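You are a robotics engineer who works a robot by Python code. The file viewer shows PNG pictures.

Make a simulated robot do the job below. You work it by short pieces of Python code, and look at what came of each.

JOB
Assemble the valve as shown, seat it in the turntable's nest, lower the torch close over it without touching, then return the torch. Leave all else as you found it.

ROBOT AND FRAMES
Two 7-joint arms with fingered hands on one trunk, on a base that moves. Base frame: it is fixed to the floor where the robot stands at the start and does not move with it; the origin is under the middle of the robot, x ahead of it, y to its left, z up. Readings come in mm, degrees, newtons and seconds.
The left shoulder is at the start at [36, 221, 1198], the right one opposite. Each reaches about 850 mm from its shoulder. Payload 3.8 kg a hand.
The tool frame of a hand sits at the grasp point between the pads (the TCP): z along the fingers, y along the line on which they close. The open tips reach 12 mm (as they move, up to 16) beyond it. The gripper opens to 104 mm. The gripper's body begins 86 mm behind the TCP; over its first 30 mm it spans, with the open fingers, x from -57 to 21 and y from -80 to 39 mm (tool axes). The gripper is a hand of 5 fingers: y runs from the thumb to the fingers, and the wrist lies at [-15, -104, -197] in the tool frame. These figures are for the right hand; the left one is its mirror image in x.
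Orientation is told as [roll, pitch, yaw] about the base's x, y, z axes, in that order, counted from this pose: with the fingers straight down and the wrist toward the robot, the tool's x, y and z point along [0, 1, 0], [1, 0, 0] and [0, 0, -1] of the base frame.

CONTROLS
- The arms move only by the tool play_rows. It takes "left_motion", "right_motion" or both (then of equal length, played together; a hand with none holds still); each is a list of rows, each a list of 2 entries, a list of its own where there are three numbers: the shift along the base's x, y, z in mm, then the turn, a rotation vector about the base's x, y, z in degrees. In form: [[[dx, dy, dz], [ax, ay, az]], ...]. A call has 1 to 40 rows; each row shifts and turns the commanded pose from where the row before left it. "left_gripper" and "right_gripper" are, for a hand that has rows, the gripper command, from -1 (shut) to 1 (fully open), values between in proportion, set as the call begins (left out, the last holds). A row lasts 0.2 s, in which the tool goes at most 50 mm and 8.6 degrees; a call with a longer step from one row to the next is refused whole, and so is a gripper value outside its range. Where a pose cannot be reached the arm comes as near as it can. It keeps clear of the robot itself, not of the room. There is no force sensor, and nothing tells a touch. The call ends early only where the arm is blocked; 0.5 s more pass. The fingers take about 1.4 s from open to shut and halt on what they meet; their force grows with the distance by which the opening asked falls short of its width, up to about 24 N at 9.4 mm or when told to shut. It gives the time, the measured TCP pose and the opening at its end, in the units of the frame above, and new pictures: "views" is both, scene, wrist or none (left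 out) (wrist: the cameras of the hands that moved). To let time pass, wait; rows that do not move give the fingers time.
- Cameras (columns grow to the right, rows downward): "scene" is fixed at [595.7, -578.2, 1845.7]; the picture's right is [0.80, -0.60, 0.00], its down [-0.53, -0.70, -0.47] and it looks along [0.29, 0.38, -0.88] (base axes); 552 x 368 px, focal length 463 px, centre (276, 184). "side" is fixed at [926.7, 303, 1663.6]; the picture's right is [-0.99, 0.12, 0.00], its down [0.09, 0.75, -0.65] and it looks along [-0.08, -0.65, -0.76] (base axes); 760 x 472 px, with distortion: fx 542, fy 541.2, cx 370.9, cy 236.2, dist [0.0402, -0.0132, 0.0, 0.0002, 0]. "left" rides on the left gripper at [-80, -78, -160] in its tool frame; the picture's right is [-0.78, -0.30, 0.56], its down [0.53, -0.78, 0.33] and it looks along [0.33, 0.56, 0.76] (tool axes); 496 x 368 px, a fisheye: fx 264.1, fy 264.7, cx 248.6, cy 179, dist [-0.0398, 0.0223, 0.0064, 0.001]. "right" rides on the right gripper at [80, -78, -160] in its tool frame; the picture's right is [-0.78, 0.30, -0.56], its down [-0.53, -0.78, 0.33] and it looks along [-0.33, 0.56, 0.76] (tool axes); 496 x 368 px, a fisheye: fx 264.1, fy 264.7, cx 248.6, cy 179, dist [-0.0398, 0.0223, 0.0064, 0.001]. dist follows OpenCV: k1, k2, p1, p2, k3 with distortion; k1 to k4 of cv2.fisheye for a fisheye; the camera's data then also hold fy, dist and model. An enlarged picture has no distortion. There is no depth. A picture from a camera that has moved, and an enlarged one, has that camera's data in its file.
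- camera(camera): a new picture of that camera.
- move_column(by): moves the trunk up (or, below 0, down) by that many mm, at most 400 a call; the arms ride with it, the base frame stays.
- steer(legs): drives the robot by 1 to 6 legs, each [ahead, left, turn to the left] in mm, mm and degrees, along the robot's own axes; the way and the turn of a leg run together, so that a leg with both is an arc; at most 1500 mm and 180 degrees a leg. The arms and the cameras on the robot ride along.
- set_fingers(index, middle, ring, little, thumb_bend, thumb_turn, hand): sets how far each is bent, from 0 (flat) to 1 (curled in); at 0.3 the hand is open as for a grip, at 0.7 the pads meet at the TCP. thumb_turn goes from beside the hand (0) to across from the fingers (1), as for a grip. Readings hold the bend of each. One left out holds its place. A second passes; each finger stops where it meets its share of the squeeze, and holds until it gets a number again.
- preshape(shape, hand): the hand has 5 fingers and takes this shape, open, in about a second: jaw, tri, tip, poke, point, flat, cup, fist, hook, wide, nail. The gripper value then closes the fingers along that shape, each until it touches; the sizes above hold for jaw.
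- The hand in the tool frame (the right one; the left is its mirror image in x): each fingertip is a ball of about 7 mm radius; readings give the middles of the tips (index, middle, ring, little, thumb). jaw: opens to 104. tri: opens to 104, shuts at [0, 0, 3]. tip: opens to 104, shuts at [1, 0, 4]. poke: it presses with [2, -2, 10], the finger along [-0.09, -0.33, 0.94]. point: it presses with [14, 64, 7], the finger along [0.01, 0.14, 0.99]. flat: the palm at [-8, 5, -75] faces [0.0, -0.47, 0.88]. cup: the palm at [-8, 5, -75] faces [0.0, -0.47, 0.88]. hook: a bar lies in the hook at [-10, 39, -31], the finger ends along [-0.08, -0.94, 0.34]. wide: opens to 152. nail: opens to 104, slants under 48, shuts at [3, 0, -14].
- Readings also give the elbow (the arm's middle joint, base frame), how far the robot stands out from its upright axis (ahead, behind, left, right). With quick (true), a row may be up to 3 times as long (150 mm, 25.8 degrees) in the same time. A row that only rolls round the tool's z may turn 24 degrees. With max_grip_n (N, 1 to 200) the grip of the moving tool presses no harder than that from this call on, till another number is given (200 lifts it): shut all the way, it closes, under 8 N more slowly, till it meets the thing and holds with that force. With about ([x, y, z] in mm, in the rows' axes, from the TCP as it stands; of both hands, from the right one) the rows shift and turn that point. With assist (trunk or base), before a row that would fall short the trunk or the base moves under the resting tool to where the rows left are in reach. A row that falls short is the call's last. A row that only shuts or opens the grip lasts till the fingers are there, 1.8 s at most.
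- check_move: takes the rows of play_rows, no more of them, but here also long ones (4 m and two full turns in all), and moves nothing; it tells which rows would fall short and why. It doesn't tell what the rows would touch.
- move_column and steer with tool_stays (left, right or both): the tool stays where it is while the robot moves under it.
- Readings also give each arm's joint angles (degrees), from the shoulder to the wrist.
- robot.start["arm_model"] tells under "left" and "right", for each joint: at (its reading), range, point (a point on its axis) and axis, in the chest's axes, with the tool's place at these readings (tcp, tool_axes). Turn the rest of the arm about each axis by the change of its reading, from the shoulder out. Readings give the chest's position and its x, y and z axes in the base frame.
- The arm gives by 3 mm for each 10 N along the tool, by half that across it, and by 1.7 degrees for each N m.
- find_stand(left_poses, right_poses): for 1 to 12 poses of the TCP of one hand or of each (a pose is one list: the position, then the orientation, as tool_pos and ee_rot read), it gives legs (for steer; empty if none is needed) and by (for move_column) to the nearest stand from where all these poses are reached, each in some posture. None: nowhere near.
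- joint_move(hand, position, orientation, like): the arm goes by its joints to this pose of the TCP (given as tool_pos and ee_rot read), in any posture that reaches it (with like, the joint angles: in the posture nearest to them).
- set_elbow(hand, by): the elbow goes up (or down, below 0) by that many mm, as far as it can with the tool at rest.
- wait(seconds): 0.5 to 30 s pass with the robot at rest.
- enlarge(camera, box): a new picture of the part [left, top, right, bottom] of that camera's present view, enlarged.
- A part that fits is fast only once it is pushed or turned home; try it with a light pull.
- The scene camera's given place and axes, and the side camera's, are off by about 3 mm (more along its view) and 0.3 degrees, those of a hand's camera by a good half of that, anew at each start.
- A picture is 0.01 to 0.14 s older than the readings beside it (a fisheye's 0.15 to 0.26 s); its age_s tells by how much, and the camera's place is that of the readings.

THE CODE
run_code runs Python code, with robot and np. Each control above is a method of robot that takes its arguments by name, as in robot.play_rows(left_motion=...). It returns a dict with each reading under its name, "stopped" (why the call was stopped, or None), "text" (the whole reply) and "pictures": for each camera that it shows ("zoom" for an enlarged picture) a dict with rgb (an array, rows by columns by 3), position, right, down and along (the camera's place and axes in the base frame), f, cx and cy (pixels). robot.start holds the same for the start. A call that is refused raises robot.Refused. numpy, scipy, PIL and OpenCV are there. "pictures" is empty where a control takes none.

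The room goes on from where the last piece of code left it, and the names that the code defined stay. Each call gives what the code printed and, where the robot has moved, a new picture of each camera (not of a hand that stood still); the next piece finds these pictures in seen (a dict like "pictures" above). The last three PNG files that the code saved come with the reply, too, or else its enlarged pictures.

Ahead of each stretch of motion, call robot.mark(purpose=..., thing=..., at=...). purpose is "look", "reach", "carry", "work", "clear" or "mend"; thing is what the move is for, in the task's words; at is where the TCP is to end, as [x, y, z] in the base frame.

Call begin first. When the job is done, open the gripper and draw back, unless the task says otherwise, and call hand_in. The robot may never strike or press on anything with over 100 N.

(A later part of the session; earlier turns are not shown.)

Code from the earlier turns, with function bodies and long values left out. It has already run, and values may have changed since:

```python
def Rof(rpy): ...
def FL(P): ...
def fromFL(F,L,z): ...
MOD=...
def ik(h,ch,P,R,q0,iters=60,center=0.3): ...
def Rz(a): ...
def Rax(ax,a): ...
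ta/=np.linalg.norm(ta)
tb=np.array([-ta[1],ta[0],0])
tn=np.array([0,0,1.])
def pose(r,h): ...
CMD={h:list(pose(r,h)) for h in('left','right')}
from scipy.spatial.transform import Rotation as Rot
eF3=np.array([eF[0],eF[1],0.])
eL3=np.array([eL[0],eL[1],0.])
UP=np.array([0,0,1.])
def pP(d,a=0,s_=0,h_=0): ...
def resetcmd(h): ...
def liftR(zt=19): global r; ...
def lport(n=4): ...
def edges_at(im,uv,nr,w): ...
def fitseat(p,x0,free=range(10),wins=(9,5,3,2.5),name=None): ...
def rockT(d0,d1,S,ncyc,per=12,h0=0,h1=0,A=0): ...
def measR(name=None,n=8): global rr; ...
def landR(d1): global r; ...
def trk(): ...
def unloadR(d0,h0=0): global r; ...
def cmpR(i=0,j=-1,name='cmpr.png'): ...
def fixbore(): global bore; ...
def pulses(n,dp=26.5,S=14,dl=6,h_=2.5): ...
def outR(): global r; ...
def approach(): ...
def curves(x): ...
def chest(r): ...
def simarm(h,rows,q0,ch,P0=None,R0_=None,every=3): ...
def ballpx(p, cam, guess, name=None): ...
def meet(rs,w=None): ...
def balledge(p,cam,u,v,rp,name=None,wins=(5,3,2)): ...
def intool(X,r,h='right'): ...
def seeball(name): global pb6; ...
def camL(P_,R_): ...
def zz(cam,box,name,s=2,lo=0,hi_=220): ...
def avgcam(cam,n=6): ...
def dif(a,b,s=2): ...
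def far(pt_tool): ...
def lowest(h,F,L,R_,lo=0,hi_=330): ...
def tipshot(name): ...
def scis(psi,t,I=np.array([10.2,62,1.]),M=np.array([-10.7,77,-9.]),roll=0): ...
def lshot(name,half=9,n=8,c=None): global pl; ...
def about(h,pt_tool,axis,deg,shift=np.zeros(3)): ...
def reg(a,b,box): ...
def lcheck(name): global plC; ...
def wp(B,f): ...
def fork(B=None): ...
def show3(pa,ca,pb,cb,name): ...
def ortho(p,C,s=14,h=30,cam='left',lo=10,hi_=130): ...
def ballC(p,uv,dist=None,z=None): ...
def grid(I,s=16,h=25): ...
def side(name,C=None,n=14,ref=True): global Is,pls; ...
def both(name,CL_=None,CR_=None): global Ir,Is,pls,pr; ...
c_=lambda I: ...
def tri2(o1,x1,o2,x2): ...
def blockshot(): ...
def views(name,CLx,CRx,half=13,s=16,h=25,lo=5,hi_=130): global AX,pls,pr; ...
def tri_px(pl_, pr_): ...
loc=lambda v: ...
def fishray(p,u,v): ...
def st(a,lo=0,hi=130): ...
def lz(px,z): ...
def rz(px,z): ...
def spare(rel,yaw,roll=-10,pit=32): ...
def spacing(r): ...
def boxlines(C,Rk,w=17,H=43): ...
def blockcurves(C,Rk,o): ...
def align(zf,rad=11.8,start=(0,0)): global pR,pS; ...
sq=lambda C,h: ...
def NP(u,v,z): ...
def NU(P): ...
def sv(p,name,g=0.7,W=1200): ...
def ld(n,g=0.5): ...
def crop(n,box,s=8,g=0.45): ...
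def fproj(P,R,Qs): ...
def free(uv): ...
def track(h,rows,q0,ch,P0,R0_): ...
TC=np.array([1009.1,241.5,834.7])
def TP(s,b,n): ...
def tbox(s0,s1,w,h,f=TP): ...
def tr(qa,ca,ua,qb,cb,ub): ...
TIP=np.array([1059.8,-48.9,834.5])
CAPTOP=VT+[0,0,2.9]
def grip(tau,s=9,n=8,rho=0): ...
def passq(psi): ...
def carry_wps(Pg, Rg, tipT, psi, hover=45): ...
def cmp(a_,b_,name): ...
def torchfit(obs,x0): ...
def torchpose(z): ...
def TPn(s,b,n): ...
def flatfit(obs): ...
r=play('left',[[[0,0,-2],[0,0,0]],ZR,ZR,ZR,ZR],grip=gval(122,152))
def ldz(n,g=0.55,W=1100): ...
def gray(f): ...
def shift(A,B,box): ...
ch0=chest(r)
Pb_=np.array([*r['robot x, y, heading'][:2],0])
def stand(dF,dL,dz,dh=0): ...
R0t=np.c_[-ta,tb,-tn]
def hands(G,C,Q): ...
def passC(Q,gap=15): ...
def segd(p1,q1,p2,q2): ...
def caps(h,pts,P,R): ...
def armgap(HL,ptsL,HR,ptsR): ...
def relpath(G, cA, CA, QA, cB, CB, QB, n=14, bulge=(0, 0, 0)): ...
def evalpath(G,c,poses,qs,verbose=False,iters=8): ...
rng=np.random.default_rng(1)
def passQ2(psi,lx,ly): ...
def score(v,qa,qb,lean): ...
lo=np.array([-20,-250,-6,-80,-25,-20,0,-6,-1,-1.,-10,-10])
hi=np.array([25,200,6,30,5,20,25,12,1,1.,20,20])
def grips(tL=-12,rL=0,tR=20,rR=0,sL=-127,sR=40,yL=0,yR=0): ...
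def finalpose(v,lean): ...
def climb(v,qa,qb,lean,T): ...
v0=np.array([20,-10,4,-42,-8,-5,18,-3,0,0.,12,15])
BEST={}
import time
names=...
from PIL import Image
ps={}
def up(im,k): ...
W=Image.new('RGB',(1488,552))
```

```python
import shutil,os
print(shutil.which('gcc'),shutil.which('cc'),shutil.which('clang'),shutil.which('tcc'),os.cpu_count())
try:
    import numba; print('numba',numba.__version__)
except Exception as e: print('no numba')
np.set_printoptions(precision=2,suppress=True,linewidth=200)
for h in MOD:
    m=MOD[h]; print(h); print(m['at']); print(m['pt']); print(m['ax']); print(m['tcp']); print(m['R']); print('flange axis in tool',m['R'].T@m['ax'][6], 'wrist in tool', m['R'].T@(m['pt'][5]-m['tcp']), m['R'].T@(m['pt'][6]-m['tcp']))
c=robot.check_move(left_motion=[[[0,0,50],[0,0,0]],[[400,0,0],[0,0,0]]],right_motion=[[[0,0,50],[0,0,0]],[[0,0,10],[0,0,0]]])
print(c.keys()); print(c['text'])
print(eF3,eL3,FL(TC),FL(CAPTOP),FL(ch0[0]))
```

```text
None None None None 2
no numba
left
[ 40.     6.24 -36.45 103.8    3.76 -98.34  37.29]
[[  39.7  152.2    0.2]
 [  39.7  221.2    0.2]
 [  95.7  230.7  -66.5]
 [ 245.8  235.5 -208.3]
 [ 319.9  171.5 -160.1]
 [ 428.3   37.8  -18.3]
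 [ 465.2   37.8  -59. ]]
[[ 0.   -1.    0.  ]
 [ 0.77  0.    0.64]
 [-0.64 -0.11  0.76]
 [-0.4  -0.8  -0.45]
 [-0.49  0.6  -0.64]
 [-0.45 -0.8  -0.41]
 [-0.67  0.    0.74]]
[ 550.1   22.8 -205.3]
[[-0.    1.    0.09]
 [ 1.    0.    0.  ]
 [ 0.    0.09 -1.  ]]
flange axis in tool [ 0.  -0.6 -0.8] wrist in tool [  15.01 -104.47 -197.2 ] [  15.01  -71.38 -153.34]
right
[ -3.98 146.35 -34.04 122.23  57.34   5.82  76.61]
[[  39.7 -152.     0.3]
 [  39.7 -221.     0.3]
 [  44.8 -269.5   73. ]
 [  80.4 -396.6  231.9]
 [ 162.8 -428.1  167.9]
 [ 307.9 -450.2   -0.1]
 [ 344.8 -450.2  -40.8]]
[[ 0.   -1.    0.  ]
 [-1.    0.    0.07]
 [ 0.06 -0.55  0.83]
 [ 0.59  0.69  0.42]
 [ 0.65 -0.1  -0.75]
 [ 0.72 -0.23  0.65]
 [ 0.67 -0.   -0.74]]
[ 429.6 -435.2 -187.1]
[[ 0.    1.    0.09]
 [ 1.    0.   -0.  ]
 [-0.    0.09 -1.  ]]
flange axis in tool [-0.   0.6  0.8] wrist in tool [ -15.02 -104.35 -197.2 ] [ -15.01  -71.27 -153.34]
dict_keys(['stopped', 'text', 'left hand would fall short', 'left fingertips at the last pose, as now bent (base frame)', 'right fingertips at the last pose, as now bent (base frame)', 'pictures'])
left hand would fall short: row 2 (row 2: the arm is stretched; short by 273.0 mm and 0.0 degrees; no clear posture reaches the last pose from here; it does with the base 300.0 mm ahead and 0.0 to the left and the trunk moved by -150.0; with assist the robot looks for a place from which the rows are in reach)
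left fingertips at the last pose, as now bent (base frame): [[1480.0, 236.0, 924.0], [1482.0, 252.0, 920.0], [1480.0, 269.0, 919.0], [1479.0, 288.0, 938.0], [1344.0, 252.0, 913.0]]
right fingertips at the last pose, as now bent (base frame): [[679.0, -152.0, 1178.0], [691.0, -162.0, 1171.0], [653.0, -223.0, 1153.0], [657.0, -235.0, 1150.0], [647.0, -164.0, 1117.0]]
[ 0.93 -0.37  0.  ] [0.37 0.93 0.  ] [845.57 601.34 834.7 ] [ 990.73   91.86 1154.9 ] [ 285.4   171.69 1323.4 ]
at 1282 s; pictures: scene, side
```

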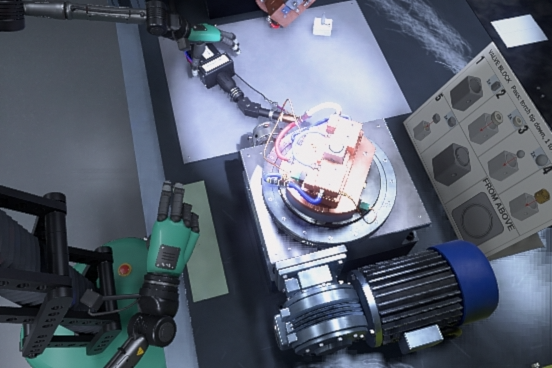

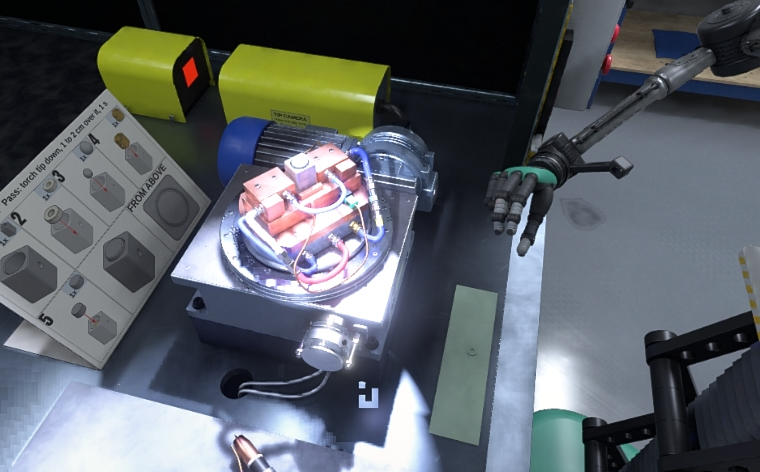

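```python
def _K(v): return np.array([[0,-v[2],v[1]],[v[2],0,-v[0]],[-v[1],v[0],0]])
BK={h:[(_K(MOD[h]['ax'][i]),_K(MOD[h]['ax'][i])@_K(MOD[h]['ax'][i])) for i in range(7)] for h in MOD}
def bfk(h,q):
    m=MOD[h]; N=len(q); R=np.tile(np.eye(3),(N,1,1)); t=np.zeros((N,3)); pts=np.empty((N,7,3)); axs=np.empty((N,7,3)); th=np.radians(q-m['at']); S=np.sin(th); C=1-np.cos(th)
    for i in range(7):
        p=R@m['pt'][i]+t; pts[:,i]=p; axs[:,i]=R@m['ax'][i]
        R=R@(np.eye(3)+S[:,i,None,None]*BK[h][i][0]+C[:,i,None,None]*BK[h][i][1]); t=p-R@m['pt'][i]
    return R@m['tcp']+t,R@m['R'],pts,axs
def blog(M):
    w=np.stack([M[:,2,1]-M[:,1,2],M[:,0,2]-M[:,2,0],M[:,1,0]-M[:,0,1]],1)/2; s=np.linalg.norm(w,axis=1); c=(np.trace(M,axis1=1,axis2=2)-1)/2
    return w*(np.arctan2(s,c)/np.maximum(s,1e-9))[:,None]
def bexp(v): return Rot.from_rotvec(v).as_matrix()
def bik(h,Pc,Rc,q,iters,center=0.1,last=1):
    rg=MOD[h]['rng']; mid=rg.mean(1); hw=(rg[:,1]-rg[:,0])/2; I6=np.eye(6)
    for it in range(iters):
        p,Rr,pts,axs=bfk(h,q); e=np.c_[Pc-p,200*blog(Rc@Rr.transpose(0,2,1))]
        Jt=np.concatenate([np.cross(axs,p[:,None]-pts),200*axs],2); J=Jt.transpose(0,2,1)
        g=-((q-mid)/hw)**5*center*(it<iters-last)
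        y=np.linalg.solve(J@Jt+30*I6,(e-(J@g[:,:,None])[:,:,0])[:,:,None]); dq=(Jt@y)[:,:,0]+g
        s=np.abs(dq).max(1); dq*=np.minimum(1,0.4/np.maximum(s,1e-9))[:,None]; q=np.clip(q+np.degrees(dq),rg[:,0],rg[:,1])
    p,Rr,pts,axs=bfk(h,q); err=np.linalg.norm(np.c_[Pc-p,200*blog(Rc@Rr.transpose(0,2,1))],axis=1)
    return q,err,np.minimum(q-rg[:,0],rg[:,1]-q),pts
def bcaps(h,pts,P,R):
    m=1 if h=='right' else -1; T=lambda x,y,z:P+R@np.array([m*x,y,z],float)
    A=np.stack([pts[:,1],pts[:,3],pts[:,5],T(-15,-45,-120),T(80,-78,-160)],1); B=np.stack([pts[:,3],pts[:,5],T(-15,-50,-125),T(-15,15,-85),T(30,-85,-165)],1)
    return A,B
CR=np.array([60,42,45,40,24.])
def bgap(L,Rr):
    A,B=L; C,D=Rr; p1=A[:,:,None]; d1=(B-A)[:,:,None]; p2=C[:,None]; d2=(D-C)[:,None]; w=p1-p2
    a_=(d1*d1).sum(-1); e_=(d2*d2).sum(-1); f=(d2*w).sum(-1); c=(d1*w).sum(-1); b=(d1*d2).sum(-1)
    s=np.clip((b*f-c*e_)/(a_*e_-b*b+1e-6),0,1); t=np.clip((b*s+f)/e_,0,1); s=np.clip((b*t-c)/a_,0,1)
    d=np.linalg.norm(w+s[...,None]*d1-t[...,None]*d2,axis=-1)-CR[:,None]-CR[None]
    return d
bz=lambda d: bexp(np.radians(d)[:,None]*np.array([0,0,1.]))
bax=lambda ax,d: bexp(np.radians(d)[:,None]*ax)
VN=['dFB','dLB','dhB','psi','lx','ly','tL','rL','yL','tR','rR','yR','dsR','dFA','dLA','dhA','dzA']+['w%d%s'%(k,c) for k in(1,2) for c in 'xyzabc']
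LO=np.array([-20,-150,-15,-70,-1,-1,-25,-12,-15, 5,-10,-15, 0,-40,200,-20,-200]+[-160,-160,-120,-60,-60,-60]*2,float)
HI=np.array([ 22, 150, 15, 10, 1, 1, 10, 22, 10,28, 22, 20,15, 20,520, 25,   0]+[ 160, 160, 160, 60, 60, 60]*2,float)
PQ0=passq(0)
def bgrips(V):
    tL,rL,yL,tR,rR,yR,dsR=V[:,6:13].T
    sL=-122-np.maximum(0,tL+12)*0.5-np.abs(yL)*0.35; sR=40+np.maximum(0,15-tR)*0.6+np.abs(yR)*0.5+dsR
    return {'left':(sL[:,None]*ta-9*tn,bax(ta,rL)@bz(yL)@bax(tb,tL)@R0t),'right':(sR[:,None]*ta+3*tb-13*tn,bax(ta,rR)@bz(yR)@bax(tb,tR)@R0t)}
def bstand(dF,dL,dz,dh):
    Rr=bz(dh); return Pb_+dF[:,None]*eF3+dL[:,None]*eL3+Rr@(ch0[0]-Pb_)+dz[:,None]*UP,Rr@ch0[1]
mv=lambda M,v:(M@v[...,None])[...,0]
def bpath(V,lean,K=15,up=45):
    N=len(V); n=np.maximum(1,np.hypot(V[:,4],V[:,5])); l=np.c_[V[:,4]/n*lean,V[:,5]/n*lean,np.zeros(N)]
    QB=bz(V[:,3])@bexp(np.radians(l))@PQ0; CB=CAPTOP+[0,0,15]-QB@(TIP-TC)
    pB,RB=bstand(V[:,0],V[:,1],np.full(N,63.),V[:,2]); pA,RA=bstand(V[:,13],V[:,14],V[:,16],V[:,15])
    RAt=RA.transpose(0,2,1); RBt=RB.transpose(0,2,1)
    c0=mv(RAt,TC-pA); q0=RAt; c1=c0+[0,0,50]; c3=mv(RBt,CB-pB); c2=c3+[0,0,up]; q3=RBt@QB
    rv=Rot.from_matrix(q3@RA).as_rotvec(); nn=np.linalg.norm(rv,axis=1); rv=np.where((rv[:,2]>0)[:,None],rv*(1-2*np.pi/nn)[:,None],rv)
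    out=[(c0,q0),(c1,q0)]
    for u in np.linspace(0,1,K+1)[1:]:
        w=4.5*1.5*u*(1-u)*((1-u)*V[:,17:23]+u*V[:,23:29])
        out.append((c1+(c2-c1)*u+w[:,:3],bexp(np.radians(w[:,3:]))@bexp(rv*u)@q0))
    out.append((c3,q3)); return out
TPTS=np.array([TIP-TC,-140*ta,170*ta,-105*ta+32*tb-29*tn,47*tb-31*tn,-47*tb-31*tn])
WM=np.array([1,1,1,0.8,1,1,1.])
def beval(V,lean,seeds,verbose=False,K=15):
    N=len(V); G=bgrips(V); path=bpath(V,lean,K); q={h:np.tile(np.array(seeds[h],float),(N,1)) for h in G}; terms=[]; pen=np.zeros(N); trav=np.zeros(N)
    for k,(C,Q) in enumerate(path):
        cp={}; o=''
        for h in G:
            P=C+mv(Q,G[h][0]); R=Q@G[h][1]; q2,err,mg,pts=bik(h,P,R,q[h],16 if k==0 else 4,center=0.15 if k==0 else 0.1)
            if k>0: d=np.abs(q2-q[h]).max(1); pen+=0.3*np.maximum(0,d-26); trav+=d
            q[h]=q2; pen+=0.15*np.maximum(0,err-1.5); terms.append((mg*WM).min(1)); cp[h]=bcaps(h,pts,P,R)
            # keep the elbow and wrist away from the chest
            terms.append(np.minimum(np.hypot(np.maximum(pts[:,3,0]-20,0),np.maximum(np.abs(pts[:,3,1])-60,0))-150,pts[:,5,0]-200)/2+15)
            if verbose: o+=f' {h[0]} e{err[0]:.0f} m{mg[0].min():.0f} {np.round(q2[0]).astype(int)}'
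        g=bgap(cp['left'],cp['right']); gc=g[:,4,4].copy(); g[:,4,4]=99; gm=g.reshape(N,-1).min(1); terms+= [gm/1.5,gc+8]
        if k>1: z=(C[:,None]+(Q[:,None]@TPTS[None,:,:,None])[...,0])[:,:,2].min(1)+1386-804; pen+=0.1*np.maximum(0,80-z)
        if verbose: print(k,np.round(C[0]),o,'gap',round(gm[0]),divmod(int(g[0].argmin()),5),'cam',round(gc[0]))
    T=np.array(terms); sm=-3*np.log(np.exp(-np.clip(T,-60,200)/3).sum(0))
    return sm-pen-0.004*trav,T.min(0),pen
def cem(lean,seeds,T,x0=None,s0=0.3,N=300,lo=None,hi=None,extra=None):
    lo=LO if lo is None else lo; hi=HI if hi is None else hi; D=len(lo); g_=np.random.default_rng()
    m=np.full(D,0.5) if x0 is None else (x0-lo)/np.maximum(hi-lo,1e-9); Cv=np.eye(D)*s0**2; t0=time.time(); best=(-1e9,); mu=N//5; w=np.log(mu+.5)-np.log(np.arange(1,mu+1)); w/=w.sum(); gen=0
    while time.time()-t0<T:
        U=np.clip(g_.multivariate_normal(m,Cv,N),0,1); V=lo+U*(hi-lo); s,mn,pen=beval(V,lean,seeds)
        if extra: s=s-extra(V)
        i=np.argsort(-s)[:mu]
        if s[i[0]]>best[0]: best=(s[i[0]],mn[i[0]],pen[i[0]],V[i[0]].copy())
        d=U[i]-m; Cv=0.7*Cv+0.3*(d.T*w)@d+1e-6*np.eye(D); m=w@U[i]; gen+=1
    print('gens',gen,'score',np.round(best[:3],1),{n:round(x,1) for n,x in zip(VN[:17],best[3])},np.round(best[3][17:])); return best
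# pick postures on both wrist branches
V=((LO+HI)/2)[None].copy(); V[0,:17]=[22,-16,6,-35,0,0,-5,0,0,20,0,10,0,0,330,0,-80]
G=bgrips(V); C,Q=bpath(V,0)[0]; g_=np.random.default_rng(0)
for h in G:
    rg=MOD[h]['rng']; q=rg[:,0]+g_.random((200,7))*(rg[:,1]-rg[:,0]); P=np.tile(C+mv(Q,G[h][0]),(200,1)); R=np.tile(Q@G[h][1],(200,1,1))
    q,err,mg,pts=bik(h,P,R,q,80,center=0.3,last=5); ok=err<1; seen_=[]
    for i in np.argsort(-mg.min(1)):
        if ok[i] and all(np.abs(q[i]-s_).max()>40 for s_ in seen_): seen_.append(q[i]); print(h,np.round(q[i]),round(mg[i].min()))
```

```text
left [ 46.  53. -72. 100.  26. -58.  75.] 44
left [ 15.  33. -28. 100.  13. -67.  47.] 44
left [  65.   54.  -95.  100. -151.   53.  -94.] 13
right [ 60.  19. -84.  67.  62. -33.  36.] 42
right [  72.   18. -105.   67. -109.   24. -136.] 36
at 1282 s; pictures: none, as the robot has not moved
```

```python
SA={'left':[30,42,-50,100,20,-62,60],'right':[60,19,-84,67,62,-33,36]}
SB={'left':[30,42,-50,100,20,-62,60],'right':[72,18,-105,67,-109,24,-136]}
RES={}
t0=time.time()
RES['A0']=cem(0,SA,45); RES['B0']=cem(0,SB,45)
for k,s in(('A0',SA),('B0',SB)): print(k); beval(RES[k][3][None],0,s,verbose=True)
```

```text
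gens 54 score [ 9.2 12.9  0. ] {'dFB': np.float64(22.0), 'dLB': np.float64(-95.5), 'dhB': np.float64(-14.4), 'psi': np.float64(2.0), 'lx': np.float64(-0.2), 'ly': np.float64(0.5), 'tL': np.float64(10.0), 'rL': np.float64(14.3), 'yL': np.float64(10.0), 'tR': np.float64(5.0), 'rR': np.float64(-10.0), 'yR': np.float64(19.6), 'dsR': np.float64(0.0), 'dFA': np.float64(-34.3), 'dLA': np.float64(219.6), 'dhA': np.float64(25.0), 'dzA': np.float64(-192.1)} [ 22. -18. -26.  -0.  -6.   2. -35.  33. -25. -22.  -0.   2.]
gens 52 score [19.8 25.   0. ] {'dFB': np.float64(21.8), 'dLB': np.float64(-91.2), 'dhB': np.float64(-9.7), 'psi': np.float64(-24.2), 'lx': np.float64(0.2), 'ly': np.float64(-0.1), 'tL': np.float64(9.7), 'rL': np.float64(20.2), 'yL': np.float64(0.2), 'tR': np.float64(5.0), 'rR': np.float64(-10.0), 'yR': np.float64(-15.0), 'dsR': np.float64(0.0), 'dFA': np.float64(-38.1), 'dLA': np.float64(227.0), 'dhA': np.float64(18.6), 'dzA': np.float64(-186.3)} [ 148.  -64.  141.  -17.  -29.  -26. -142.  128.   95.    3.   17.   24.]
A0
0 [ 631.  -57. -289.]  l e0 m43 [ 51  20 -58  81   8 -68  50] r e0 m55 [ 72  33 -79  75  65 -60  40] gap 70 (4, 2) cam 23
1 [ 631.  -57. -239.]  l e0 m42 [ 55  20 -56  85  12 -73  47] r e0 m50 [ 76  34 -77  78  67 -65  40] gap 70 (4, 2) cam 23
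2 [ 645.  -53. -226.]  l e0 m43 [ 59  20 -58  82  10 -72  43] r e0 m55 [ 74  36 -75  80  65 -60  44] gap 70 (4, 2) cam 23
3 [ 654.  -46. -212.]  l e0 m43 [ 62  20 -59  81   9 -70  38] r e0 m60 [ 73  37 -74  82  63 -55  49] gap 70 (4, 2) cam 23
4 [ 661.  -36. -196.]  l e0 m43 [ 65  20 -59  81  10 -68  34] r e0 m60 [ 72  38 -73  84  59 -53  56] gap 70 (4, 2) cam 23
5 [ 664.  -23. -178.]  l e0 m45 [ 67  22 -60  81  11 -67  29] r e0 m58 [ 71  37 -72  86  55 -51  63] gap 70 (4, 2) cam 23
6 [ 666.   -9. -159.]  l e0 m46 [ 70  23 -60  82  12 -65  25] r e0 m55 [ 71  37 -71  89  50 -51  71] gap 70 (4, 2) cam 23
7 [ 666.    7. -138.]  l e0 m48 [ 72  25 -60  83  15 -63  19] r e0 m53 [ 70  35 -69  91  45 -52  79] gap 70 (4, 2) cam 23
8 [ 665.   22. -116.]  l e0 m50 [ 75  27 -60  83  18 -62  13] r e0 m51 [ 70  34 -68  93  39 -53  86] gap 70 (4, 2) cam 23
9 [665.  38. -92.]  l e0 m51 [ 78  28 -60  83  22 -60   6] r e0 m50 [ 69  31 -66  94  34 -55  94] gap 70 (4, 2) cam 23
10 [665.  53. -67.]  l e0 m51 [ 82  28 -60  82  25 -59  -1] r e0 m49 [ 68  29 -64  95  29 -57 101] gap 70 (4, 2) cam 23
11 [667.  67. -40.]  l e0 m51 [ 86  28 -61  79  30 -58 -10] r e0 m48 [ 67  25 -62  95  23 -58 108] gap 70 (4, 2) cam 23
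12 [671.  78. -12.]  l e0 m49 [ 91  26 -62  75  34 -57 -20] r e0 m44 [ 66  21 -59  94  17 -59 116] gap 70 (4, 2) cam 23
13 [678.  87.  18.]  l e0 m46 [ 97  23 -64  69  38 -55 -32] r e0 m39 [ 64  16 -56  92  10 -59 124] gap 70 (4, 2) cam 23
14 [688.  93.  49.]  l e0 m40 [102  17 -66  60  43 -54 -46] r e0 m32 [ 63   9 -52  88   2 -58 133] gap 70 (4, 2) cam 23
15 [702.  95.  81.]  l e0 m32 [107   9 -68  48  48 -52 -63] r e0 m23 [ 62   0 -47  81  -8 -56 143] gap 67 (1, 4) cam 23
16 [721.  93. 115.]  l e0 m17 [114  -6 -68  23  56 -47 -89] r e0 m13 [ 63 -10 -41  70 -20 -52 157] gap 58 (1, 4) cam 23
17 [721.  93.  70.]  l e0 m26 [107   3 -72  42  50 -49 -77] r e0 m13 [ 57 -10 -40  71 -26 -49 159] gap 62 (1, 4) cam 23
B0
0 [ 635.    2. -295.]  l e0 m52 [ 45  31 -56  92   4 -61  50] r e0 m39 [  86   16 -102   65 -115   67 -100] gap 59 (4, 2) cam 61
1 [ 635.    2. -245.]  l e0 m48 [ 48  32 -54  96   9 -66  47] r e0 m40 [  91   17 -100   68 -113   71 -101] gap 59 (4, 2) cam 61
2 [ 692.  -18. -163.]  l e0 m51 [ 59  28 -54  80  14 -42  34] r e0 m39 [  98   16 -102   68 -121   75  -84] gap 59 (4, 2) cam 61
3 [727. -26. -91.]  l e0 m47 [ 71  24 -58  66  25 -24  21] r e0 m37 [ 102   14 -102   65 -126   77  -72] gap 59 (4, 2) cam 61
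4 [742. -22. -30.]  l e0 m46 [ 82  23 -68  57  40 -13   9] r e0 m34 [ 106   12 -102   64 -130   78  -64] gap 59 (4, 2) cam 61
5 [741. -10.  21.]  l e0 m48 [ 93  25 -79  56  52  -9   2] r e0 m33 [ 109   11 -102   65 -131   78  -57] gap 59 (4, 2) cam 61
6 [728.   7.  64.]  l e0 m51 [103  28 -86  59  60 -10  -4] r e0 m34 [ 112   12 -100   68 -130   78  -51] gap 59 (4, 2) cam 61
7 [707.  29.  98.]  l e0 m55 [111  32 -90  64  66 -16 -12] r e0 m36 [ 114   13  -97   72 -127   78  -46] gap 59 (4, 2) cam 61
8 [679.  52. 124.]  l e0 m52 [118  34 -92  68  73 -24 -22] r e0 m37 [ 116   14  -94   76 -124   78  -40] gap 59 (4, 2) cam 61
9 [650.  75. 143.]  l e0 m47 [123  35 -92  69  79 -34 -32] r e0 m37 [ 116   14  -90   79 -120   78  -33] gap 59 (4, 2) cam 61
10 [623.  94. 155.]  l e0 m43 [127  33 -90  69  83 -43 -42] r e0 m36 [ 117   14  -87   83 -117   79  -25] gap 59 (4, 2) cam 61
11 [600. 108. 161.]  l e0 m41 [129  31 -88  66  87 -52 -52] r e0 m36 [ 117   14  -85   86 -115   79  -15] gap 59 (4, 2) cam 61
12 [586. 115. 161.]  l e0 m41 [129  28 -87  63  89 -58 -61] r e0 m36 [ 116   13  -84   88 -114   79   -4] gap 59 (4, 2) cam 61
13 [584. 111. 156.]  l e0 m42 [128  24 -85  60  92 -61 -72] r e0 m35 [ 116   12  -84   89 -116   79    8] gap 59 (4, 2) cam 61
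14 [598.  95. 146.]  l e0 m42 [125  19 -82  56  94 -61 -84] r e0 m34 [ 116   11  -87   88 -120   79   21] gap 59 (4, 2) cam 61
15 [630.  64. 132.]  l e0 m36 [ 121   13  -78   50   96  -59 -100] r e0 m31 [ 114    8  -92   84 -128   79   34] gap 50 (1, 2) cam 61
16 [685.  17. 115.]  l e0 m27 [ 115    4  -72   39  101  -55 -126] r e0 m25 [ 111    2 -100   69 -137   78   47] gap 48 (1, 2) cam 61
17 [685.  17.  70.]  l e0 m34 [ 110   11  -74   52   97  -51 -120] r e0 m25 [ 109    2 -104   72 -139   77   53] gap 59 (4, 2) cam 61
at 1282 s; pictures: none, as the robot has not moved
```

```python
for k,v in r.items():
    if k not in('text','pictures'): print(k,v)
def bounds(**kw):
    lo,hi=LO.copy(),HI.copy()
    for k,(x,y) in kw.items(): lo[VN.index(k)]=x; hi[VN.index(k)]=y+1e-6
    return lo,hi
lo1,hi1=bounds(dhA=(0,0),dhB=(0,0),dFA=(-10,15),dFB=(0,15),tL=(-15,0),yL=(-10,3),rL=(-10,15),tR=(5,16),yR=(-5,15),rR=(-10,10),dzA=(-150,0),dsR=(0,4),dLB=(-130,50))
ex=lambda V:0.004*np.abs(V[:,[17,18,19,23,24,25]]).sum(1)+0.01*np.abs(V[:,[20,21,22,26,27,28]]).sum(1)
RES['B1']=cem(0,SB,35,lo=lo1,hi=hi1,extra=ex); RES['B2']=cem(8,SB,35,lo=lo1,hi=hi1,extra=ex); RES['A2']=cem(12,SA,30,lo=lo1,hi=hi1,extra=ex)
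for k,s,l in(('B1',SB,0),('B2',SB,8),('A2',SA,12)): print(k); beval(RES[k][3][None],l,s,verbose=True)
```

```text
.0), 'dsR': np.float64(2.2), 'dFA': np.float64(-9.5), 'dLA': np.float64(314.6), 'dhA': np.float64(0.0), 'dzA': np.float64(-142.1)} [ -2.  -7.   3.  -2.  32. -14.  -7.  66.   5.  -1.   3.   8.]
gens 39 score [16.4 23.2  0. ] {'dFB': np.float64(14.9), 'dLB': np.float64(-125.0), 'dhB': np.float64(0.0), 'psi': np.float64(-24.2), 'lx': np.float64(-0.9), 'ly': np.float64(-0.7), 'tL': np.float64(-0.1), 'rL': np.float64(14.4), 'yL': np.float64(0.4), 'tR': np.float64(5.0), 'rR': np.float64(-8.1), 'yR': np.float64(-5.0), 'dsR': np.float64(3.9), 'dFA': np.float64(-7.1), 'dLA': np.float64(388.1), 'dhA': np.float64(0.0), 'dzA': np.float64(-74.8)} [  3.  11.   6.  -3.  40. -10. -20.  92.  -2.  -1.  13.   5.]
gens 31 score [13.4 19.   0. ] {'dFB': np.float64(14.6), 'dLB': np.float64(-126.7), 'dhB': np.float64(0.0), 'psi': np.float64(5.3), 'lx': np.float64(-0.9), 'ly': np.float64(-0.4), 'tL': np.float64(0.0), 'rL': np.float64(13.7), 'yL': np.float64(3.0), 'tR': np.float64(5.0), 'rR': np.float64(-10.0), 'yR': np.float64(12.1), 'dsR': np.float64(1.9), 'dFA': np.float64(8.2), 'dLA': np.float64(409.4), 'dhA': np.float64(0.0), 'dzA': np.float64(-17.6)} [ 15. -32.   6.  -8.  -8. -11.   5.  -8. -42. -14.   1. -12.]
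B1
0 [ 575.  108. -340.]  l e0 m36 [ 32  51 -48 108  22 -66  57] r e0 m30 [  82    7 -104   63 -114   54 -118] gap 70 (2, 4) cam 26
1 [ 575.  108. -290.]  l e0 m32 [ 36  53 -45 112  27 -71  55] r e0 m32 [  87    9 -102   68 -111   59 -119] gap 70 (2, 4) cam 26
2 [ 580.   96. -261.]  l e0 m38 [ 51  46 -48  99  43 -77  31] r e0 m34 [  87   11  -98   67 -103   66 -111] gap 70 (2, 4) cam 26
3 [ 585.   88. -233.]  l e0 m34 [ 62  38 -51  84  51 -81  12] r e0 m36 [  89   13  -95   69 -100   71 -100] gap 70 (2, 4) cam 26
4 [ 590.   84. -205.]  l e0 m33 [ 70  31 -52  71  57 -82  -4] r e0 m38 [ 91  15 -94  72 -99  75 -87] gap 70 (2, 4) cam 26
5 [ 596.   81. -177.]  l e0 m33 [ 77  25 -53  60  60 -82 -18] r e0 m37 [ 94  16 -94  76 -99  78 -75] gap 70 (2, 4) cam 26
6 [ 601.   80. -149.]  l e0 m34 [ 82  21 -53  52  63 -81 -29] r e0 m36 [  97   16  -94   80 -101   79  -62] gap 70 (2, 4) cam 26
7 [ 606.   79. -122.]  l e0 m36 [ 87  18 -53  48  65 -79 -39] r e0 m35 [ 100   16  -94   83 -104   80  -50] gap 70 (2, 4) cam 26
8 [611.  78. -94.]  l e0 m37 [ 90  17 -53  47  66 -78 -47] r e0 m34 [ 103   16  -96   87 -108   81  -38] gap 70 (2, 4) cam 26
9 [617.  75. -67.]  l e0 m39 [ 92  16 -53  49  66 -76 -53] r e0 m34 [ 105   15  -97   89 -114   81  -25] gap 70 (2, 4) cam 26
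10 [623.  71. -40.]  l e0 m39 [ 95  16 -53  52  66 -73 -59] r e0 m33 [ 107   14  -99   91 -120   82  -13] gap 70 (2, 4) cam 26
11 [629.  63. -13.]  l e0 m38 [ 97  15 -53  55  66 -71 -65] r e0 m32 [ 109   12 -101   92 -126   83    0] gap 70 (2, 4) cam 26
12 [636.  51.  13.]  l e0 m37 [ 99  14 -54  58  66 -69 -72] r e0 m30 [ 110   10 -103   91 -131   85   11] gap 70 (2, 4) cam 26
13 [643.  34.  39.]  l e0 m34 [101  11 -55  59  66 -67 -81] r e0 m27 [ 111    8 -105   87 -135   88   23] gap 62 (1, 2) cam 26
14 [651.  12.  65.]  l e0 m31 [104   8 -56  58  67 -65 -91] r e0 m25 [ 112    5 -106   82 -137   90   33] gap 53 (1, 2) cam 26
15 [659. -17.  90.]  l e0 m26 [ 107    3  -56   54   70  -64 -104] r e0 m23 [ 113    2 -107   74 -137   92   41] gap 51 (1, 2) cam 26
16 [668. -54. 115.]  l e0 m19 [ 110   -4  -56   44   76  -64 -120] r e0 m21 [ 113   -2 -108   63 -136   94   47] gap 54 (1, 1) cam 26
17 [668. -54.  70.]  l e0 m24 [ 104    1  -59   56   73  -61 -115] r e0 m21 [ 111   -2 -111   66 -136   93   53] gap 57 (1, 1) cam 26
B2
0 [ 573.   34. -407.]  l e0 m43 [ 25  36 -53 101  -8 -67  73] r e0 m40 [  76   17 -107   69 -122   45 -116] gap 71 (4, 2) cam 35
1 [ 573.   34. -357.]  l e0 m36 [ 27  38 -51 108  -3 -73  70] r e0 m42 [  81   20 -105   75 -119   50 -117] gap 71 (4, 2) cam 35
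2 [ 579.   37. -323.]  l e0 m38 [ 41  36 -50 100  21 -77  46] r e0 m42 [  82   19 -100   69 -103   59 -118] gap 71 (4, 2) cam 35
3 [ 584.   43. -289.]  l e0 m35 [ 53  33 -50  88  36 -80  26] r e0 m41 [  84   18  -96   66  -96   67 -111] gap 71 (4, 2) cam 35
4 [ 588.   51. -256.]  l e0 m34 [ 63  28 -51  75  46 -81   9] r e0 m40 [  86   17  -94   66  -92   73 -100] gap 71 (4, 2) cam 35
5 [ 592.   61. -224.]  l e0 m33 [ 70  24 -51  63  53 -82  -6] r e0 m38 [ 89  17 -93  69 -91  77 -88] gap 71 (4, 2) cam 35
6 [ 595.   70. -192.]  l e0 m34 [ 76  20 -51  54  57 -81 -19] r e0 m36 [ 92  17 -93  72 -92  79 -75] gap 71 (4, 2) cam 35
7 [ 597.   79. -161.]  l e0 m35 [ 80  18 -50  49  60 -80 -30] r e0 m35 [ 96  16 -93  76 -94  80 -62] gap 71 (4, 2) cam 35
8 [ 600.   87. -130.]  l e0 m36 [ 84  18 -49  47  63 -79 -39] r e0 m35 [ 99  15 -94  80 -97  80 -49] gap 71 (4, 2) cam 35
9 [604.  91. -99.]  l e0 m37 [ 86  18 -48  49  65 -78 -47] r e0 m35 [ 103   14  -95   84 -102   80  -36] gap 71 (4, 2) cam 35
10 [608.  92. -68.]  l e0 m39 [ 89  18 -47  52  66 -76 -54] r e0 m34 [ 106   13  -97   87 -107   81  -22] gap 71 (4, 2) cam 35
11 [613.  89. -37.]  l e0 m41 [ 91  19 -47  56  67 -74 -61] r e0 m33 [ 109   11  -99   90 -114   82   -9] gap 71 (4, 2) cam 35
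12 [619.  80.  -6.]  l e0 m41 [ 93  18 -46  60  68 -72 -68] r e0 m32 [ 112    9 -102   90 -121   83    4] gap 71 (4, 2) cam 35
13 [626.  65.  26.]  l e0 m40 [ 95  17 -47  63  68 -69 -76] r e0 m30 [ 113    7 -104   89 -128   85   17] gap 68 (1, 2) cam 35
14 [636.  42.  57.]  l e0 m37 [ 98  14 -48  64  69 -67 -85] r e0 m27 [ 115    5 -107   86 -133   88   29] gap 57 (1, 2) cam 35
15 [647.  11.  90.]  l e0 m33 [101  10 -49  62  70 -64 -96] r e0 m26 [ 116    3 -109   81 -137   89   39] gap 52 (1, 2) cam 35
16 [661. -30. 122.]  l e0 m26 [ 105    3  -50   56   73  -62 -110] r e0 m24 [ 116    1 -111   72 -140   90   48] gap 58 (1, 2) cam 35
17 [661. -30.  77.]  l e0 m31 [  98    8  -53   66   70  -59 -106] r e0 m23 [ 113    0 -115   74 -140   90   53] gap 66 (1, 2) cam 35
A2
0 [ 558.   13. -464.]  l e0 m51 [ 21  29 -55  93 -16 -64  80] r e0 m43 [ 58  20 -85  60  62 -42  24] gap 91 (2, 4) cam 35
1 [ 558.   13. -414.]  l e0 m43 [ 22  32 -53 101 -12 -71  75] r e0 m47 [ 62  24 -84  69  61 -48  27] gap 91 (2, 4) cam 35
2 [ 572.   -1. -377.]  l e0 m42 [ 28  33 -54 102 -10 -64  68] r e0 m54 [ 62  31 -82  81  50 -48  45] gap 91 (2, 4) cam 35
3 [ 586.  -12. -343.]  l e0 m43 [ 33  34 -55 101  -8 -59  61] r e0 m55 [ 61  36 -80  89  40 -49  60] gap 91 (2, 4) cam 35
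4 [ 598.  -20. -310.]  l e0 m44 [ 39  35 -56 100  -6 -53  54] r e0 m49 [ 59  39 -77  95  30 -51  72] gap 91 (2, 4) cam 35
5 [ 608.  -26. -279.]  l e0 m45 [ 44  35 -57  99  -2 -48  47] r e0 m45 [ 57  41 -73  99  22 -54  82] gap 91 (2, 4) cam 35
6 [ 618.  -30. -249.]  l e0 m46 [ 50  35 -59  98   1 -45  40] r e0 m42 [ 54  41 -70 102  15 -56  91] gap 91 (2, 4) cam 35
7 [ 627.  -32. -220.]  l e0 m48 [ 56  35 -61  96   5 -41  32] r e0 m40 [ 52  40 -67 104   8 -58  99] gap 91 (2, 4) cam 35
8 [ 636.  -32. -190.]  l e0 m49 [ 63  35 -63  95  10 -39  25] r e0 m39 [ 50  39 -64 105   2 -59 106] gap 91 (2, 4) cam 35
9 [ 643.  -31. -159.]  l e0 m51 [ 70  34 -66  93  16 -38  17] r e0 m39 [ 48  37 -61 105  -4 -61 112] gap 91 (2, 4) cam 35
10 [ 650.  -29. -127.]  l e0 m52 [ 77  33 -69  92  21 -37   8] r e0 m39 [ 47  34 -58 105  -9 -61 117] gap 91 (2, 4) cam 35
11 [657. -26. -93.]  l e0 m55 [ 85  32 -72  89  28 -38  -1] r e0 m40 [ 46  30 -54 104 -13 -61 123] gap 91 (2, 4) cam 35
12 [663. -23. -56.]  l e0 m52 [ 93  29 -75  85  35 -39 -11] r e0 m41 [ 45  25 -51 103 -17 -61 128] gap 91 (2, 4) cam 35
13 [670. -20. -16.]  l e0 m48 [101  25 -78  80  43 -40 -23] r e0 m39 [ 45  20 -47 101 -21 -60 133] gap 91 (2, 4) cam 35
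14 [676. -16.  27.]  l e0 m41 [108  18 -81  72  52 -43 -37] r e0 m34 [ 45  13 -42  98 -24 -59 138] gap 91 (2, 4) cam 35
15 [682. -13.  75.]  l e0 m33 [114  10 -82  60  60 -46 -53] r e0 m28 [ 47   5 -38  94 -27 -57 144] gap 91 (2, 4) cam 35
16 [688. -11. 127.]  l e0 m20 [120  -3 -82  40  68 -50 -74] r e0 m19 [ 51  -4 -32  88 -30 -56 150] gap 91 (2, 4) cam 35
17 [688. -11.  82.]  l e0 m26 [117   3 -85  53  62 -49 -64] r e0 m19 [ 45  -4 -32  89 -35 -52 153] gap 91 (2, 4) cam 35
at 1282 s; pictures: none, as the robot has not moved
```

```python
for k,v in r.items():
    if k not in('text','pictures'): print(k,v)
for k in('B1','B2','A2'): print(k,np.round(RES[k][:3],1),' '.join(f'{n}={x:.1f}' for n,x in zip(VN,RES[k][3])))
chN=chest(r)
def rowsfrom(P0,Ra,wps):
    out=[]
    for P,R in wps:
        out.append([(P-P0).tolist(),Rot.from_matrix(R@Ra.T).as_rotvec(degrees=True).tolist()]); P0,Ra=P,R
    return out
def handpath(V,lean,ch,K=15):
    G=bgrips(V[None]); path=bpath(V[None],lean,K)
    return {h:[(ch[0]+ch[1]@(C[0]+Q[0]@G[h][0][0]),ch[1]@Q[0]@G[h][1][0]) for C,Q in path] for h in G}
def chk(W):
    c=robot.check_move(**{h+'_motion':rowsfrom(*CMD[h],W[h]) for h in W})
    return [l for l in c['text'].split('\n') if 'fingertips' not in l]
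# does the check see the other arm?
X=fromFL(800,200,1250)
print(chk({'left':[(X,CMD['left'][1])],'right':[(X,Rof([0,-30,0]))]}))
for k,l in(('B1',0),('B2',8),('A2',12)):
    W=handpath(RES[k][3],l,chN); print(k,chk(W))
```

```text
stopped None
clock 1282.0
left_tool_pos [1013.8, 246.2, 864.0]
left_ee_rot [-8.0, -4.6, -4.5]
left_finger_gap 124.4
left_shape wide
left_bend [0.26, 0.25, 0.27, 0.21, 0.05, 1.0]
left_fingertips [[-5.8, 68.6, -3.5], [11.0, 68.1, -0.6], [26.1, 64.4, -3.3], [43.2, 63.7, -24.1], [-0.1, -69.3, -3.6]]
left_joint angles [20.1, 51.8, -31.4, 74.3, 41.0, -34.6, 34.5]
left_elbow [609.8, 417.9, 1149.9]
right_tool_pos [666.1, -163.0, 1087.1]
right_ee_rot [45.8, -56.8, 9.1]
right_finger_gap 52.8
right_shape tri
right_bend [0.49, 0.49, 0.95, 0.96, 0.49, 1.0]
right_fingertips [[9.3, 34.0, 3.8], [-7.8, 34.6, 3.9], [-25.2, -7.6, -55.3], [-36.2, -7.6, -61.8], [-0.6, -35.6, 3.1]]
right_joint angles [19.0, 68.8, -55.5, 113.7, 19.5, 39.3, 56.8]
right_elbow [241.1, -431.3, 1206.2]
left joints allow a turn about the tool's z of [10.0, -110.0]
trunk travel left (down, up) [-394.0, 63.0]
robot x, y, heading [355.4, 46.9, -21.3]
stands out [619.0, 353.0, 509.0, 559.0]
chest position [328.9, 52.5, 1323.4]
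chest axes [[0.9319, -0.3624, -0.0121], [0.3624, 0.932, 0.0], [0.0113, -0.0044, 0.9999]]
B1 [13.  18.9  0. ] dFB=15.0 dLB=-130.0 dhB=0.0 psi=-34.0 lx=0.9 ly=0.1 tL=-0.2 rL=5.4 yL=-5.3 tR=5.0 rR=-10.0 yR=-5.0 dsR=2.2 dFA=-9.5 dLA=314.6 dhA=0.0 dzA=-142.1 w1x=-2.1 w1y=-7.3 w1z=3.1 w1a=-2.3 w1b=31.7 w1c=-14.4 w2x=-6.7 w2y=66.5 w2z=5.2 w2a=-1.4 w2b=3.4 w2c=8.3
B2 [16.4 23.2  0. ] dFB=14.9 dLB=-125.0 dhB=0.0 psi=-24.2 lx=-0.9 ly=-0.7 tL=-0.1 rL=14.4 yL=0.4 tR=5.0 rR=-8.1 yR=-5.0 dsR=3.9 dFA=-7.1 dLA=388.1 dhA=0.0 dzA=-74.8 w1x=2.7 w1y=11.4 w1z=6.2 w1a=-2.8 w1b=39.9 w1c=-10.5 w2x=-20.5 w2y=91.6 w2z=-2.5 w2a=-1.3 w2b=12.8 w2c=4.5
A2 [13.4 19.   0. ] dFB=14.6 dLB=-126.7 dhB=0.0 psi=5.3 lx=-0.9 ly=-0.4 tL=0.0 rL=13.7 yL=3.0 tR=5.0 rR=-10.0 yR=12.1 dsR=1.9 dFA=8.2 dLA=409.4 dhA=0.0 dzA=-17.6 w1x=14.6 w1y=-31.5 w1z=5.6 w1a=-8.5 w1b=-8.5 w1c=-10.9 w2x=5.2 w2y=-7.6 w2z=-42.2 w2a=-14.1 w2b=0.7 w2c=-12.4
['every row is in reach']
B1 ["right hand would fall short: row 17, 18 (row 17: the arm would meet the robot's body; short by 30.0 mm and 9.0 degrees; another posture of the arm reaches the last pose; with assist the robot looks for a place from which the rows are in reach)"]
B2 ["right hand would fall short: row 17, 18 (row 17: the arm would meet the robot's body; short by 3.0 mm and 1.0 degrees; another posture of the arm reaches the last pose; with assist the robot looks for a place from which the rows are in reach)"]
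A2 ['every row is in reach']
at 1282 s; pictures: scene, side
```

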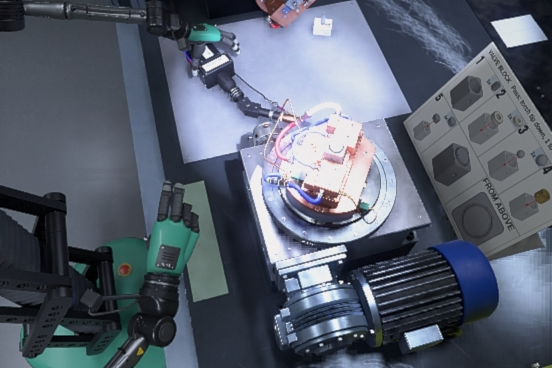

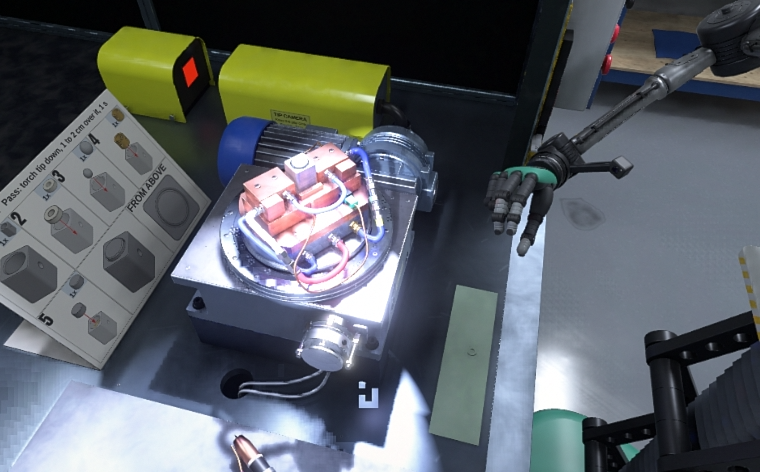

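```python
qR=np.array(r['right_joint angles']); qL=np.array(r['left_joint angles'])
PR,RR=pose(r,'right')
def toch(ch,P,R): return ch[1].T@(P-ch[0]),ch[1].T@R
pR=bfk('right',qR[None]); capR=bcaps('right',pR[2],*[x[None] for x in toch(chN,PR,RR)])
def leftfor(Gx,extra=0):
    Q=RR@Gx['right'][1].T; C=PR-Q@Gx['right'][0]; return C+Q@(Gx['left'][0]+extra*ta),Q@Gx['left'][1]
V=RES['A2'][3]; Gb=bgrips(V[None]); Gx={h:(Gb[h][0][0],Gb[h][1][0]) for h in Gb}
for ex_ in(-60,0,20,40,60,90,130):
    P,R=leftfor(Gx,ex_); P1,_=leftfor(Gx,-120)
    q,err,mg,pts=ik('left',chN,P,R,qL,iters=80); p_=bfk('left',q[None]); g=bgap(bcaps('left',p_[2],*[x[None] for x in toch(chN,P,R)]),capR)[0]
    print(ex_,np.round(FL(P)),np.round(q),round(err),'gap',round(g.min()),divmod(int(g.argmin()),5),chk({'left':[(P1,R),(P,R)]})[0][:150])
```

```text
-60 [ 496.  196. 1213.] [ -10.   -4.  -81.  113. -140. -102.   22.] 0 gap 81 (4, 4) left hand would fall short: row 1, 2 (row 1: the arm would meet the robot's body; short by 277.0 mm and 37.0 degrees; no clear posture reaches the las
0 [ 540.  171. 1182.] [  -7.   -8.  -75.  102. -135. -103.   29.] 0 gap 35 (4, 4) left hand would fall short: row 1, 2 (row 1: the arm would meet the robot's body; short by 277.0 mm and 37.0 degrees; no clear posture reaches the las
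20 [ 555.  162. 1171.] [  -5.  -10.  -74.   98. -133. -103.   31.] 0 gap 24 (4, 4) left hand would fall short: row 1, 2 (row 1: the arm would meet the robot's body; short by 277.0 mm and 37.0 degrees; another posture of the arm reach
40 [ 570.  154. 1161.] [  -3.  -12.  -72.   94. -131. -104.   33.] 0 gap 18 (4, 4) left hand would fall short: row 1, 2 (row 1: the arm would meet the robot's body; short by 277.0 mm and 37.0 degrees; another posture of the arm reach
60 [ 584.  146. 1150.] [  -1.  -13.  -71.   90. -129. -105.   35.] 0 gap 17 (4, 4) left hand would fall short: row 1, 2 (row 1: the arm would meet the robot's body; short by 277.0 mm and 37.0 degrees; another posture of the arm reach
90 [ 607.  133. 1135.] [   2.  -16.  -69.   82. -126. -106.   39.] 0 gap 17 (2, 4) left hand would fall short: row 1, 2 (row 1: the arm would meet the robot's body; short by 277.0 mm and 37.0 degrees; no clear posture reaches the las
130 [ 636.  116. 1114.] [   7.  -20.  -67.   71. -121. -109.   44.] 0 gap -2 (2, 4) left hand would fall short: row 1, 2 (row 1: the arm would meet the robot's body; short by 277.0 mm and 37.0 degrees; no clear posture reaches the las
at 1282 s; pictures: scene, side
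```

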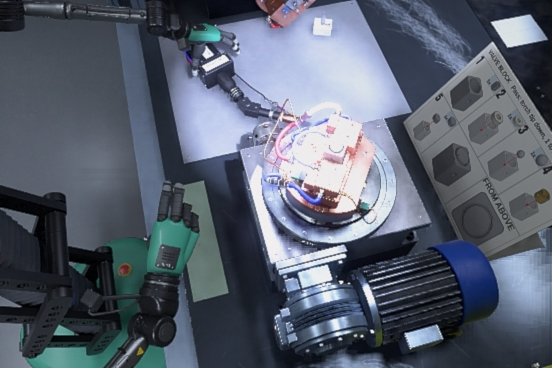

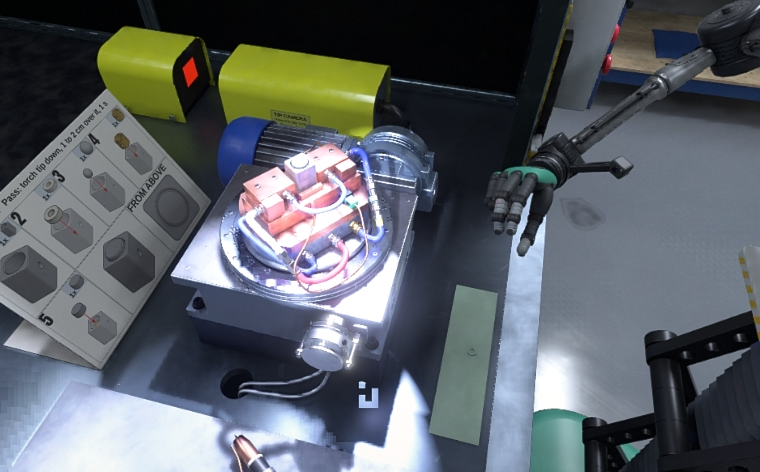

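```python
import re
g_=np.random.default_rng(1); out=[]; t0=time.time()
camR=PR+RR@np.array([80,-78,-160.]); wrR=PR+RR@np.array([-15,-104,-197.]); print('camR',np.round(FL(camR)),'wrist',np.round(FL(wrR)),'tcp',np.round(FL(PR)))
for i in range(14):
    R=Rof([g_.uniform(-70,-20),g_.uniform(-50,-10),g_.uniform(-50,-15)]); tgt=PR+g_.normal(size=3)*20+RR@np.array([0,0,-60.]); P1=tgt+fromFL(0,260,120)-R@np.array([0,0,0.])
    wps=[(P1+(tgt-P1)*u,R) for u in np.linspace(0,1,30)]
    t=chk({'left':wps})[0]; m=re.search(r'\(row (\d+): ([^;]*);',t)
    if not m: print(i,t[:80]); continue
    k=int(m.group(1))-1; P=wps[k][0]; q,err,mg,pts=ik('left',chN,P,R,qL,iters=80); p_=bfk('left',q[None]); g=bgap(bcaps('left',p_[2],*[x[None] for x in toch(chN,P,R)]),capR)[0]
    print(i,'row',k,m.group(2),'gap',round(g.min()),divmod(int(g.argmin()),5),'tcp dist',round(np.linalg.norm(P-PR)),np.round(q))
print(time.time()-t0)
```

```text
camR [ 551.  -48. 1114.] wrist [ 617. -116. 1069.] tcp [ 679.   98. 1087.]
0 every row is in reach
1 row 0 joint 4 at its end (1 is at the shoulder) gap 308 (3, 3) tcp dist 259 [-15.  48.  19. 144.  54. -52.  38.]
2 every row is in reach
3 row 0 joint 4 at its end (1 is at the shoulder) gap 322 (0, 0) tcp dist 280 [ 38. 111. -61. 144.  71.  30.  52.]
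4 row 0 joint 4 at its end (1 is at the shoulder) gap 299 (3, 3) tcp dist 254 [ 39. 104. -28. 144.  60. -35.  77.]
5 every row is in reach
6 every row is in reach
7 every row is in reach
8 row 0 joint 4 at its end (1 is at the shoulder) gap 304 (3, 3) tcp dist 252 [-20.  44.  23. 144.  48. -66.  49.]
9 row 3 joint 4 at its end (1 is at the shoulder) gap 255 (3, 3) tcp dist 199 [-13.  66.  -0. 144.  55. -20.  71.]
10 every row is in reach
11 row 0 joint 4 at its end (1 is at the shoulder) gap 322 (0, 0) tcp dist 268 [ 62. 110. -60. 144.  49. -26.  93.]
12 every row is in reach
13 row 0 joint 4 at its end (1 is at the shoulder) gap 261 (3, 3) tcp dist 213 [ 17.  78. -15. 144.  62. -38.  51.]
13.869441032409668
at 1282 s; pictures: scene, side
```

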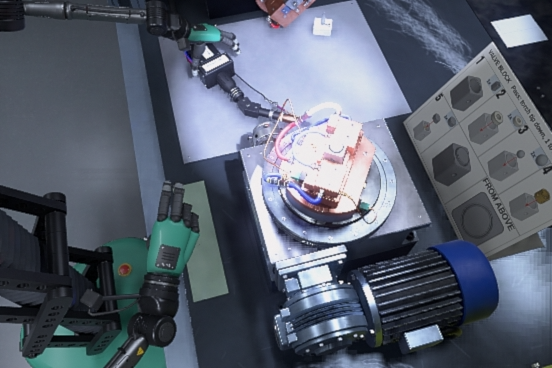

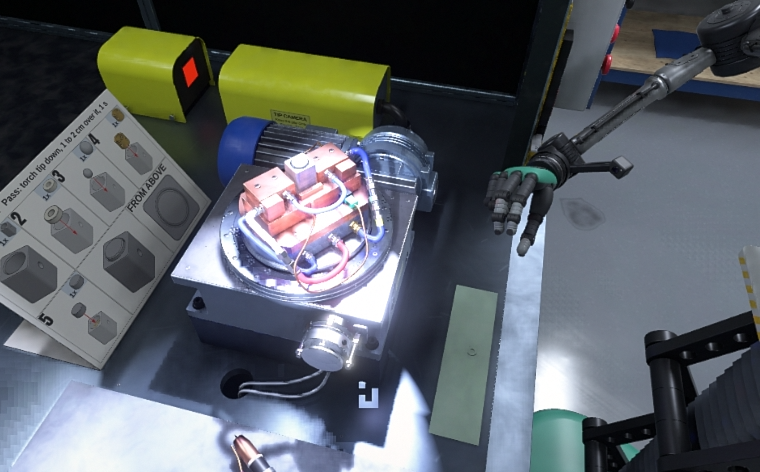

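```python
def fine(P0,Ra,wps,st=25,sr=5):
    out=[]
    for P,R in wps:
        rv=Rot.from_matrix(R@Ra.T).as_rotvec(degrees=True); n=int(max(1,np.ceil(np.linalg.norm(P-P0)/st),np.ceil(np.linalg.norm(rv)/sr)))
        out+=[[((P-P0)/n).tolist(),(rv/n).tolist()]]*n; P0,Ra=P,R
    return out
for k,l in(('B1',0),('B2',8),('A2',12)):
    W=handpath(RES[k][3],l,chN)
    for h,q0 in(('right',qR),('left',qL)):
        q1,me,mm,dq,_=track(h,fine(*CMD[h],W[h][:1]),q0,chN,*CMD[h]); q2,me2,mm2,dq2,_=track(h,fine(*W[h][0],W[h][1:]),q1,chN,*W[h][0]); print(k,h,'pick',np.round(q1),round(me),round(dq),'end',np.round(q2),round(me2),round(mm2),round(dq2))
def probe(W,h,kind,mags):
    P,R=W[h][-1]; wps=list(W[h]); n0=len(wps)
    for m in mags: wps.append((P+m*kind[0],Rot.from_rotvec(np.radians(m*kind[1])).as_matrix()@R))
    t=chk({h:wps})[0]; m=re.search(r'\(row (\d+): ([^;]*);',t)
    if not m: return '>%g'%mags[-1]
    k=int(m.group(1))-1-n0
    return ('path row %d'%(k+n0) if k<0 else '%g'%mags[k])+' '+m.group(2)[:32]
W=handpath(RES['A2'][3],12,chN); Z3=np.zeros(3)
for h in('right','left'):
    for nm,kind,mags in(('roll+',(Z3,W[h][-1][1][:,2]),np.arange(5,65,5)),('fwd',(eF3,Z3),np.arange(10,130,10)),('left',(eL3,Z3),np.arange(20,260,20)),('right',(-eL3,Z3),np.arange(20,260,20)),('up',(UP,Z3),np.arange(20,260,20))):
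        print(h,nm,probe(W,h,kind,mags))
```

```text
B1 right pick [ 75.   8. -93.  64.  57. -60.  58.] 0 10 end [ 56. -23. -21.  66. -63. -85. 172.] 56 0 8
B1 left pick [ 24.  45. -36. 108.  18. -68.  50.] 0 6 end [  99.   -2.  -49.   56.   64.  -66. -117.] 0 16 7
B2 right pick [ 71.  19. -98.  69.  53. -49.  60.] 0 9 end [ 50. -23. -26.  74. -62. -78. 172.] 20 0 9
B2 left pick [ 15.  28. -40. 101. -13. -65.  62.] 0 7 end [  92.    2.  -40.   66.   59.  -66. -109.] 0 22 7
A2 right pick [  99.   -4. -147.   68.   22.    7.  139.] 200 21 end [ 59.  11. -52.  89. -24. -61. 172.] 187 0 16
A2 left pick [ 11.  21. -40.  93. -23. -61.  68.] 0 7 end [112.   2. -76.  53.  54. -53. -67.] 0 19 8
right roll+ >60
right fwd >120
right left 160 the arm would meet the robot's b
right right >240
right up >240
left roll+ 35 the arm is stretched
left fwd 60 the arm is stretched
left left >240
left right 100 joint 2 at its end (1 is at the 
left up 100 the arm is stretched
at 1282 s; pictures: scene, side
```

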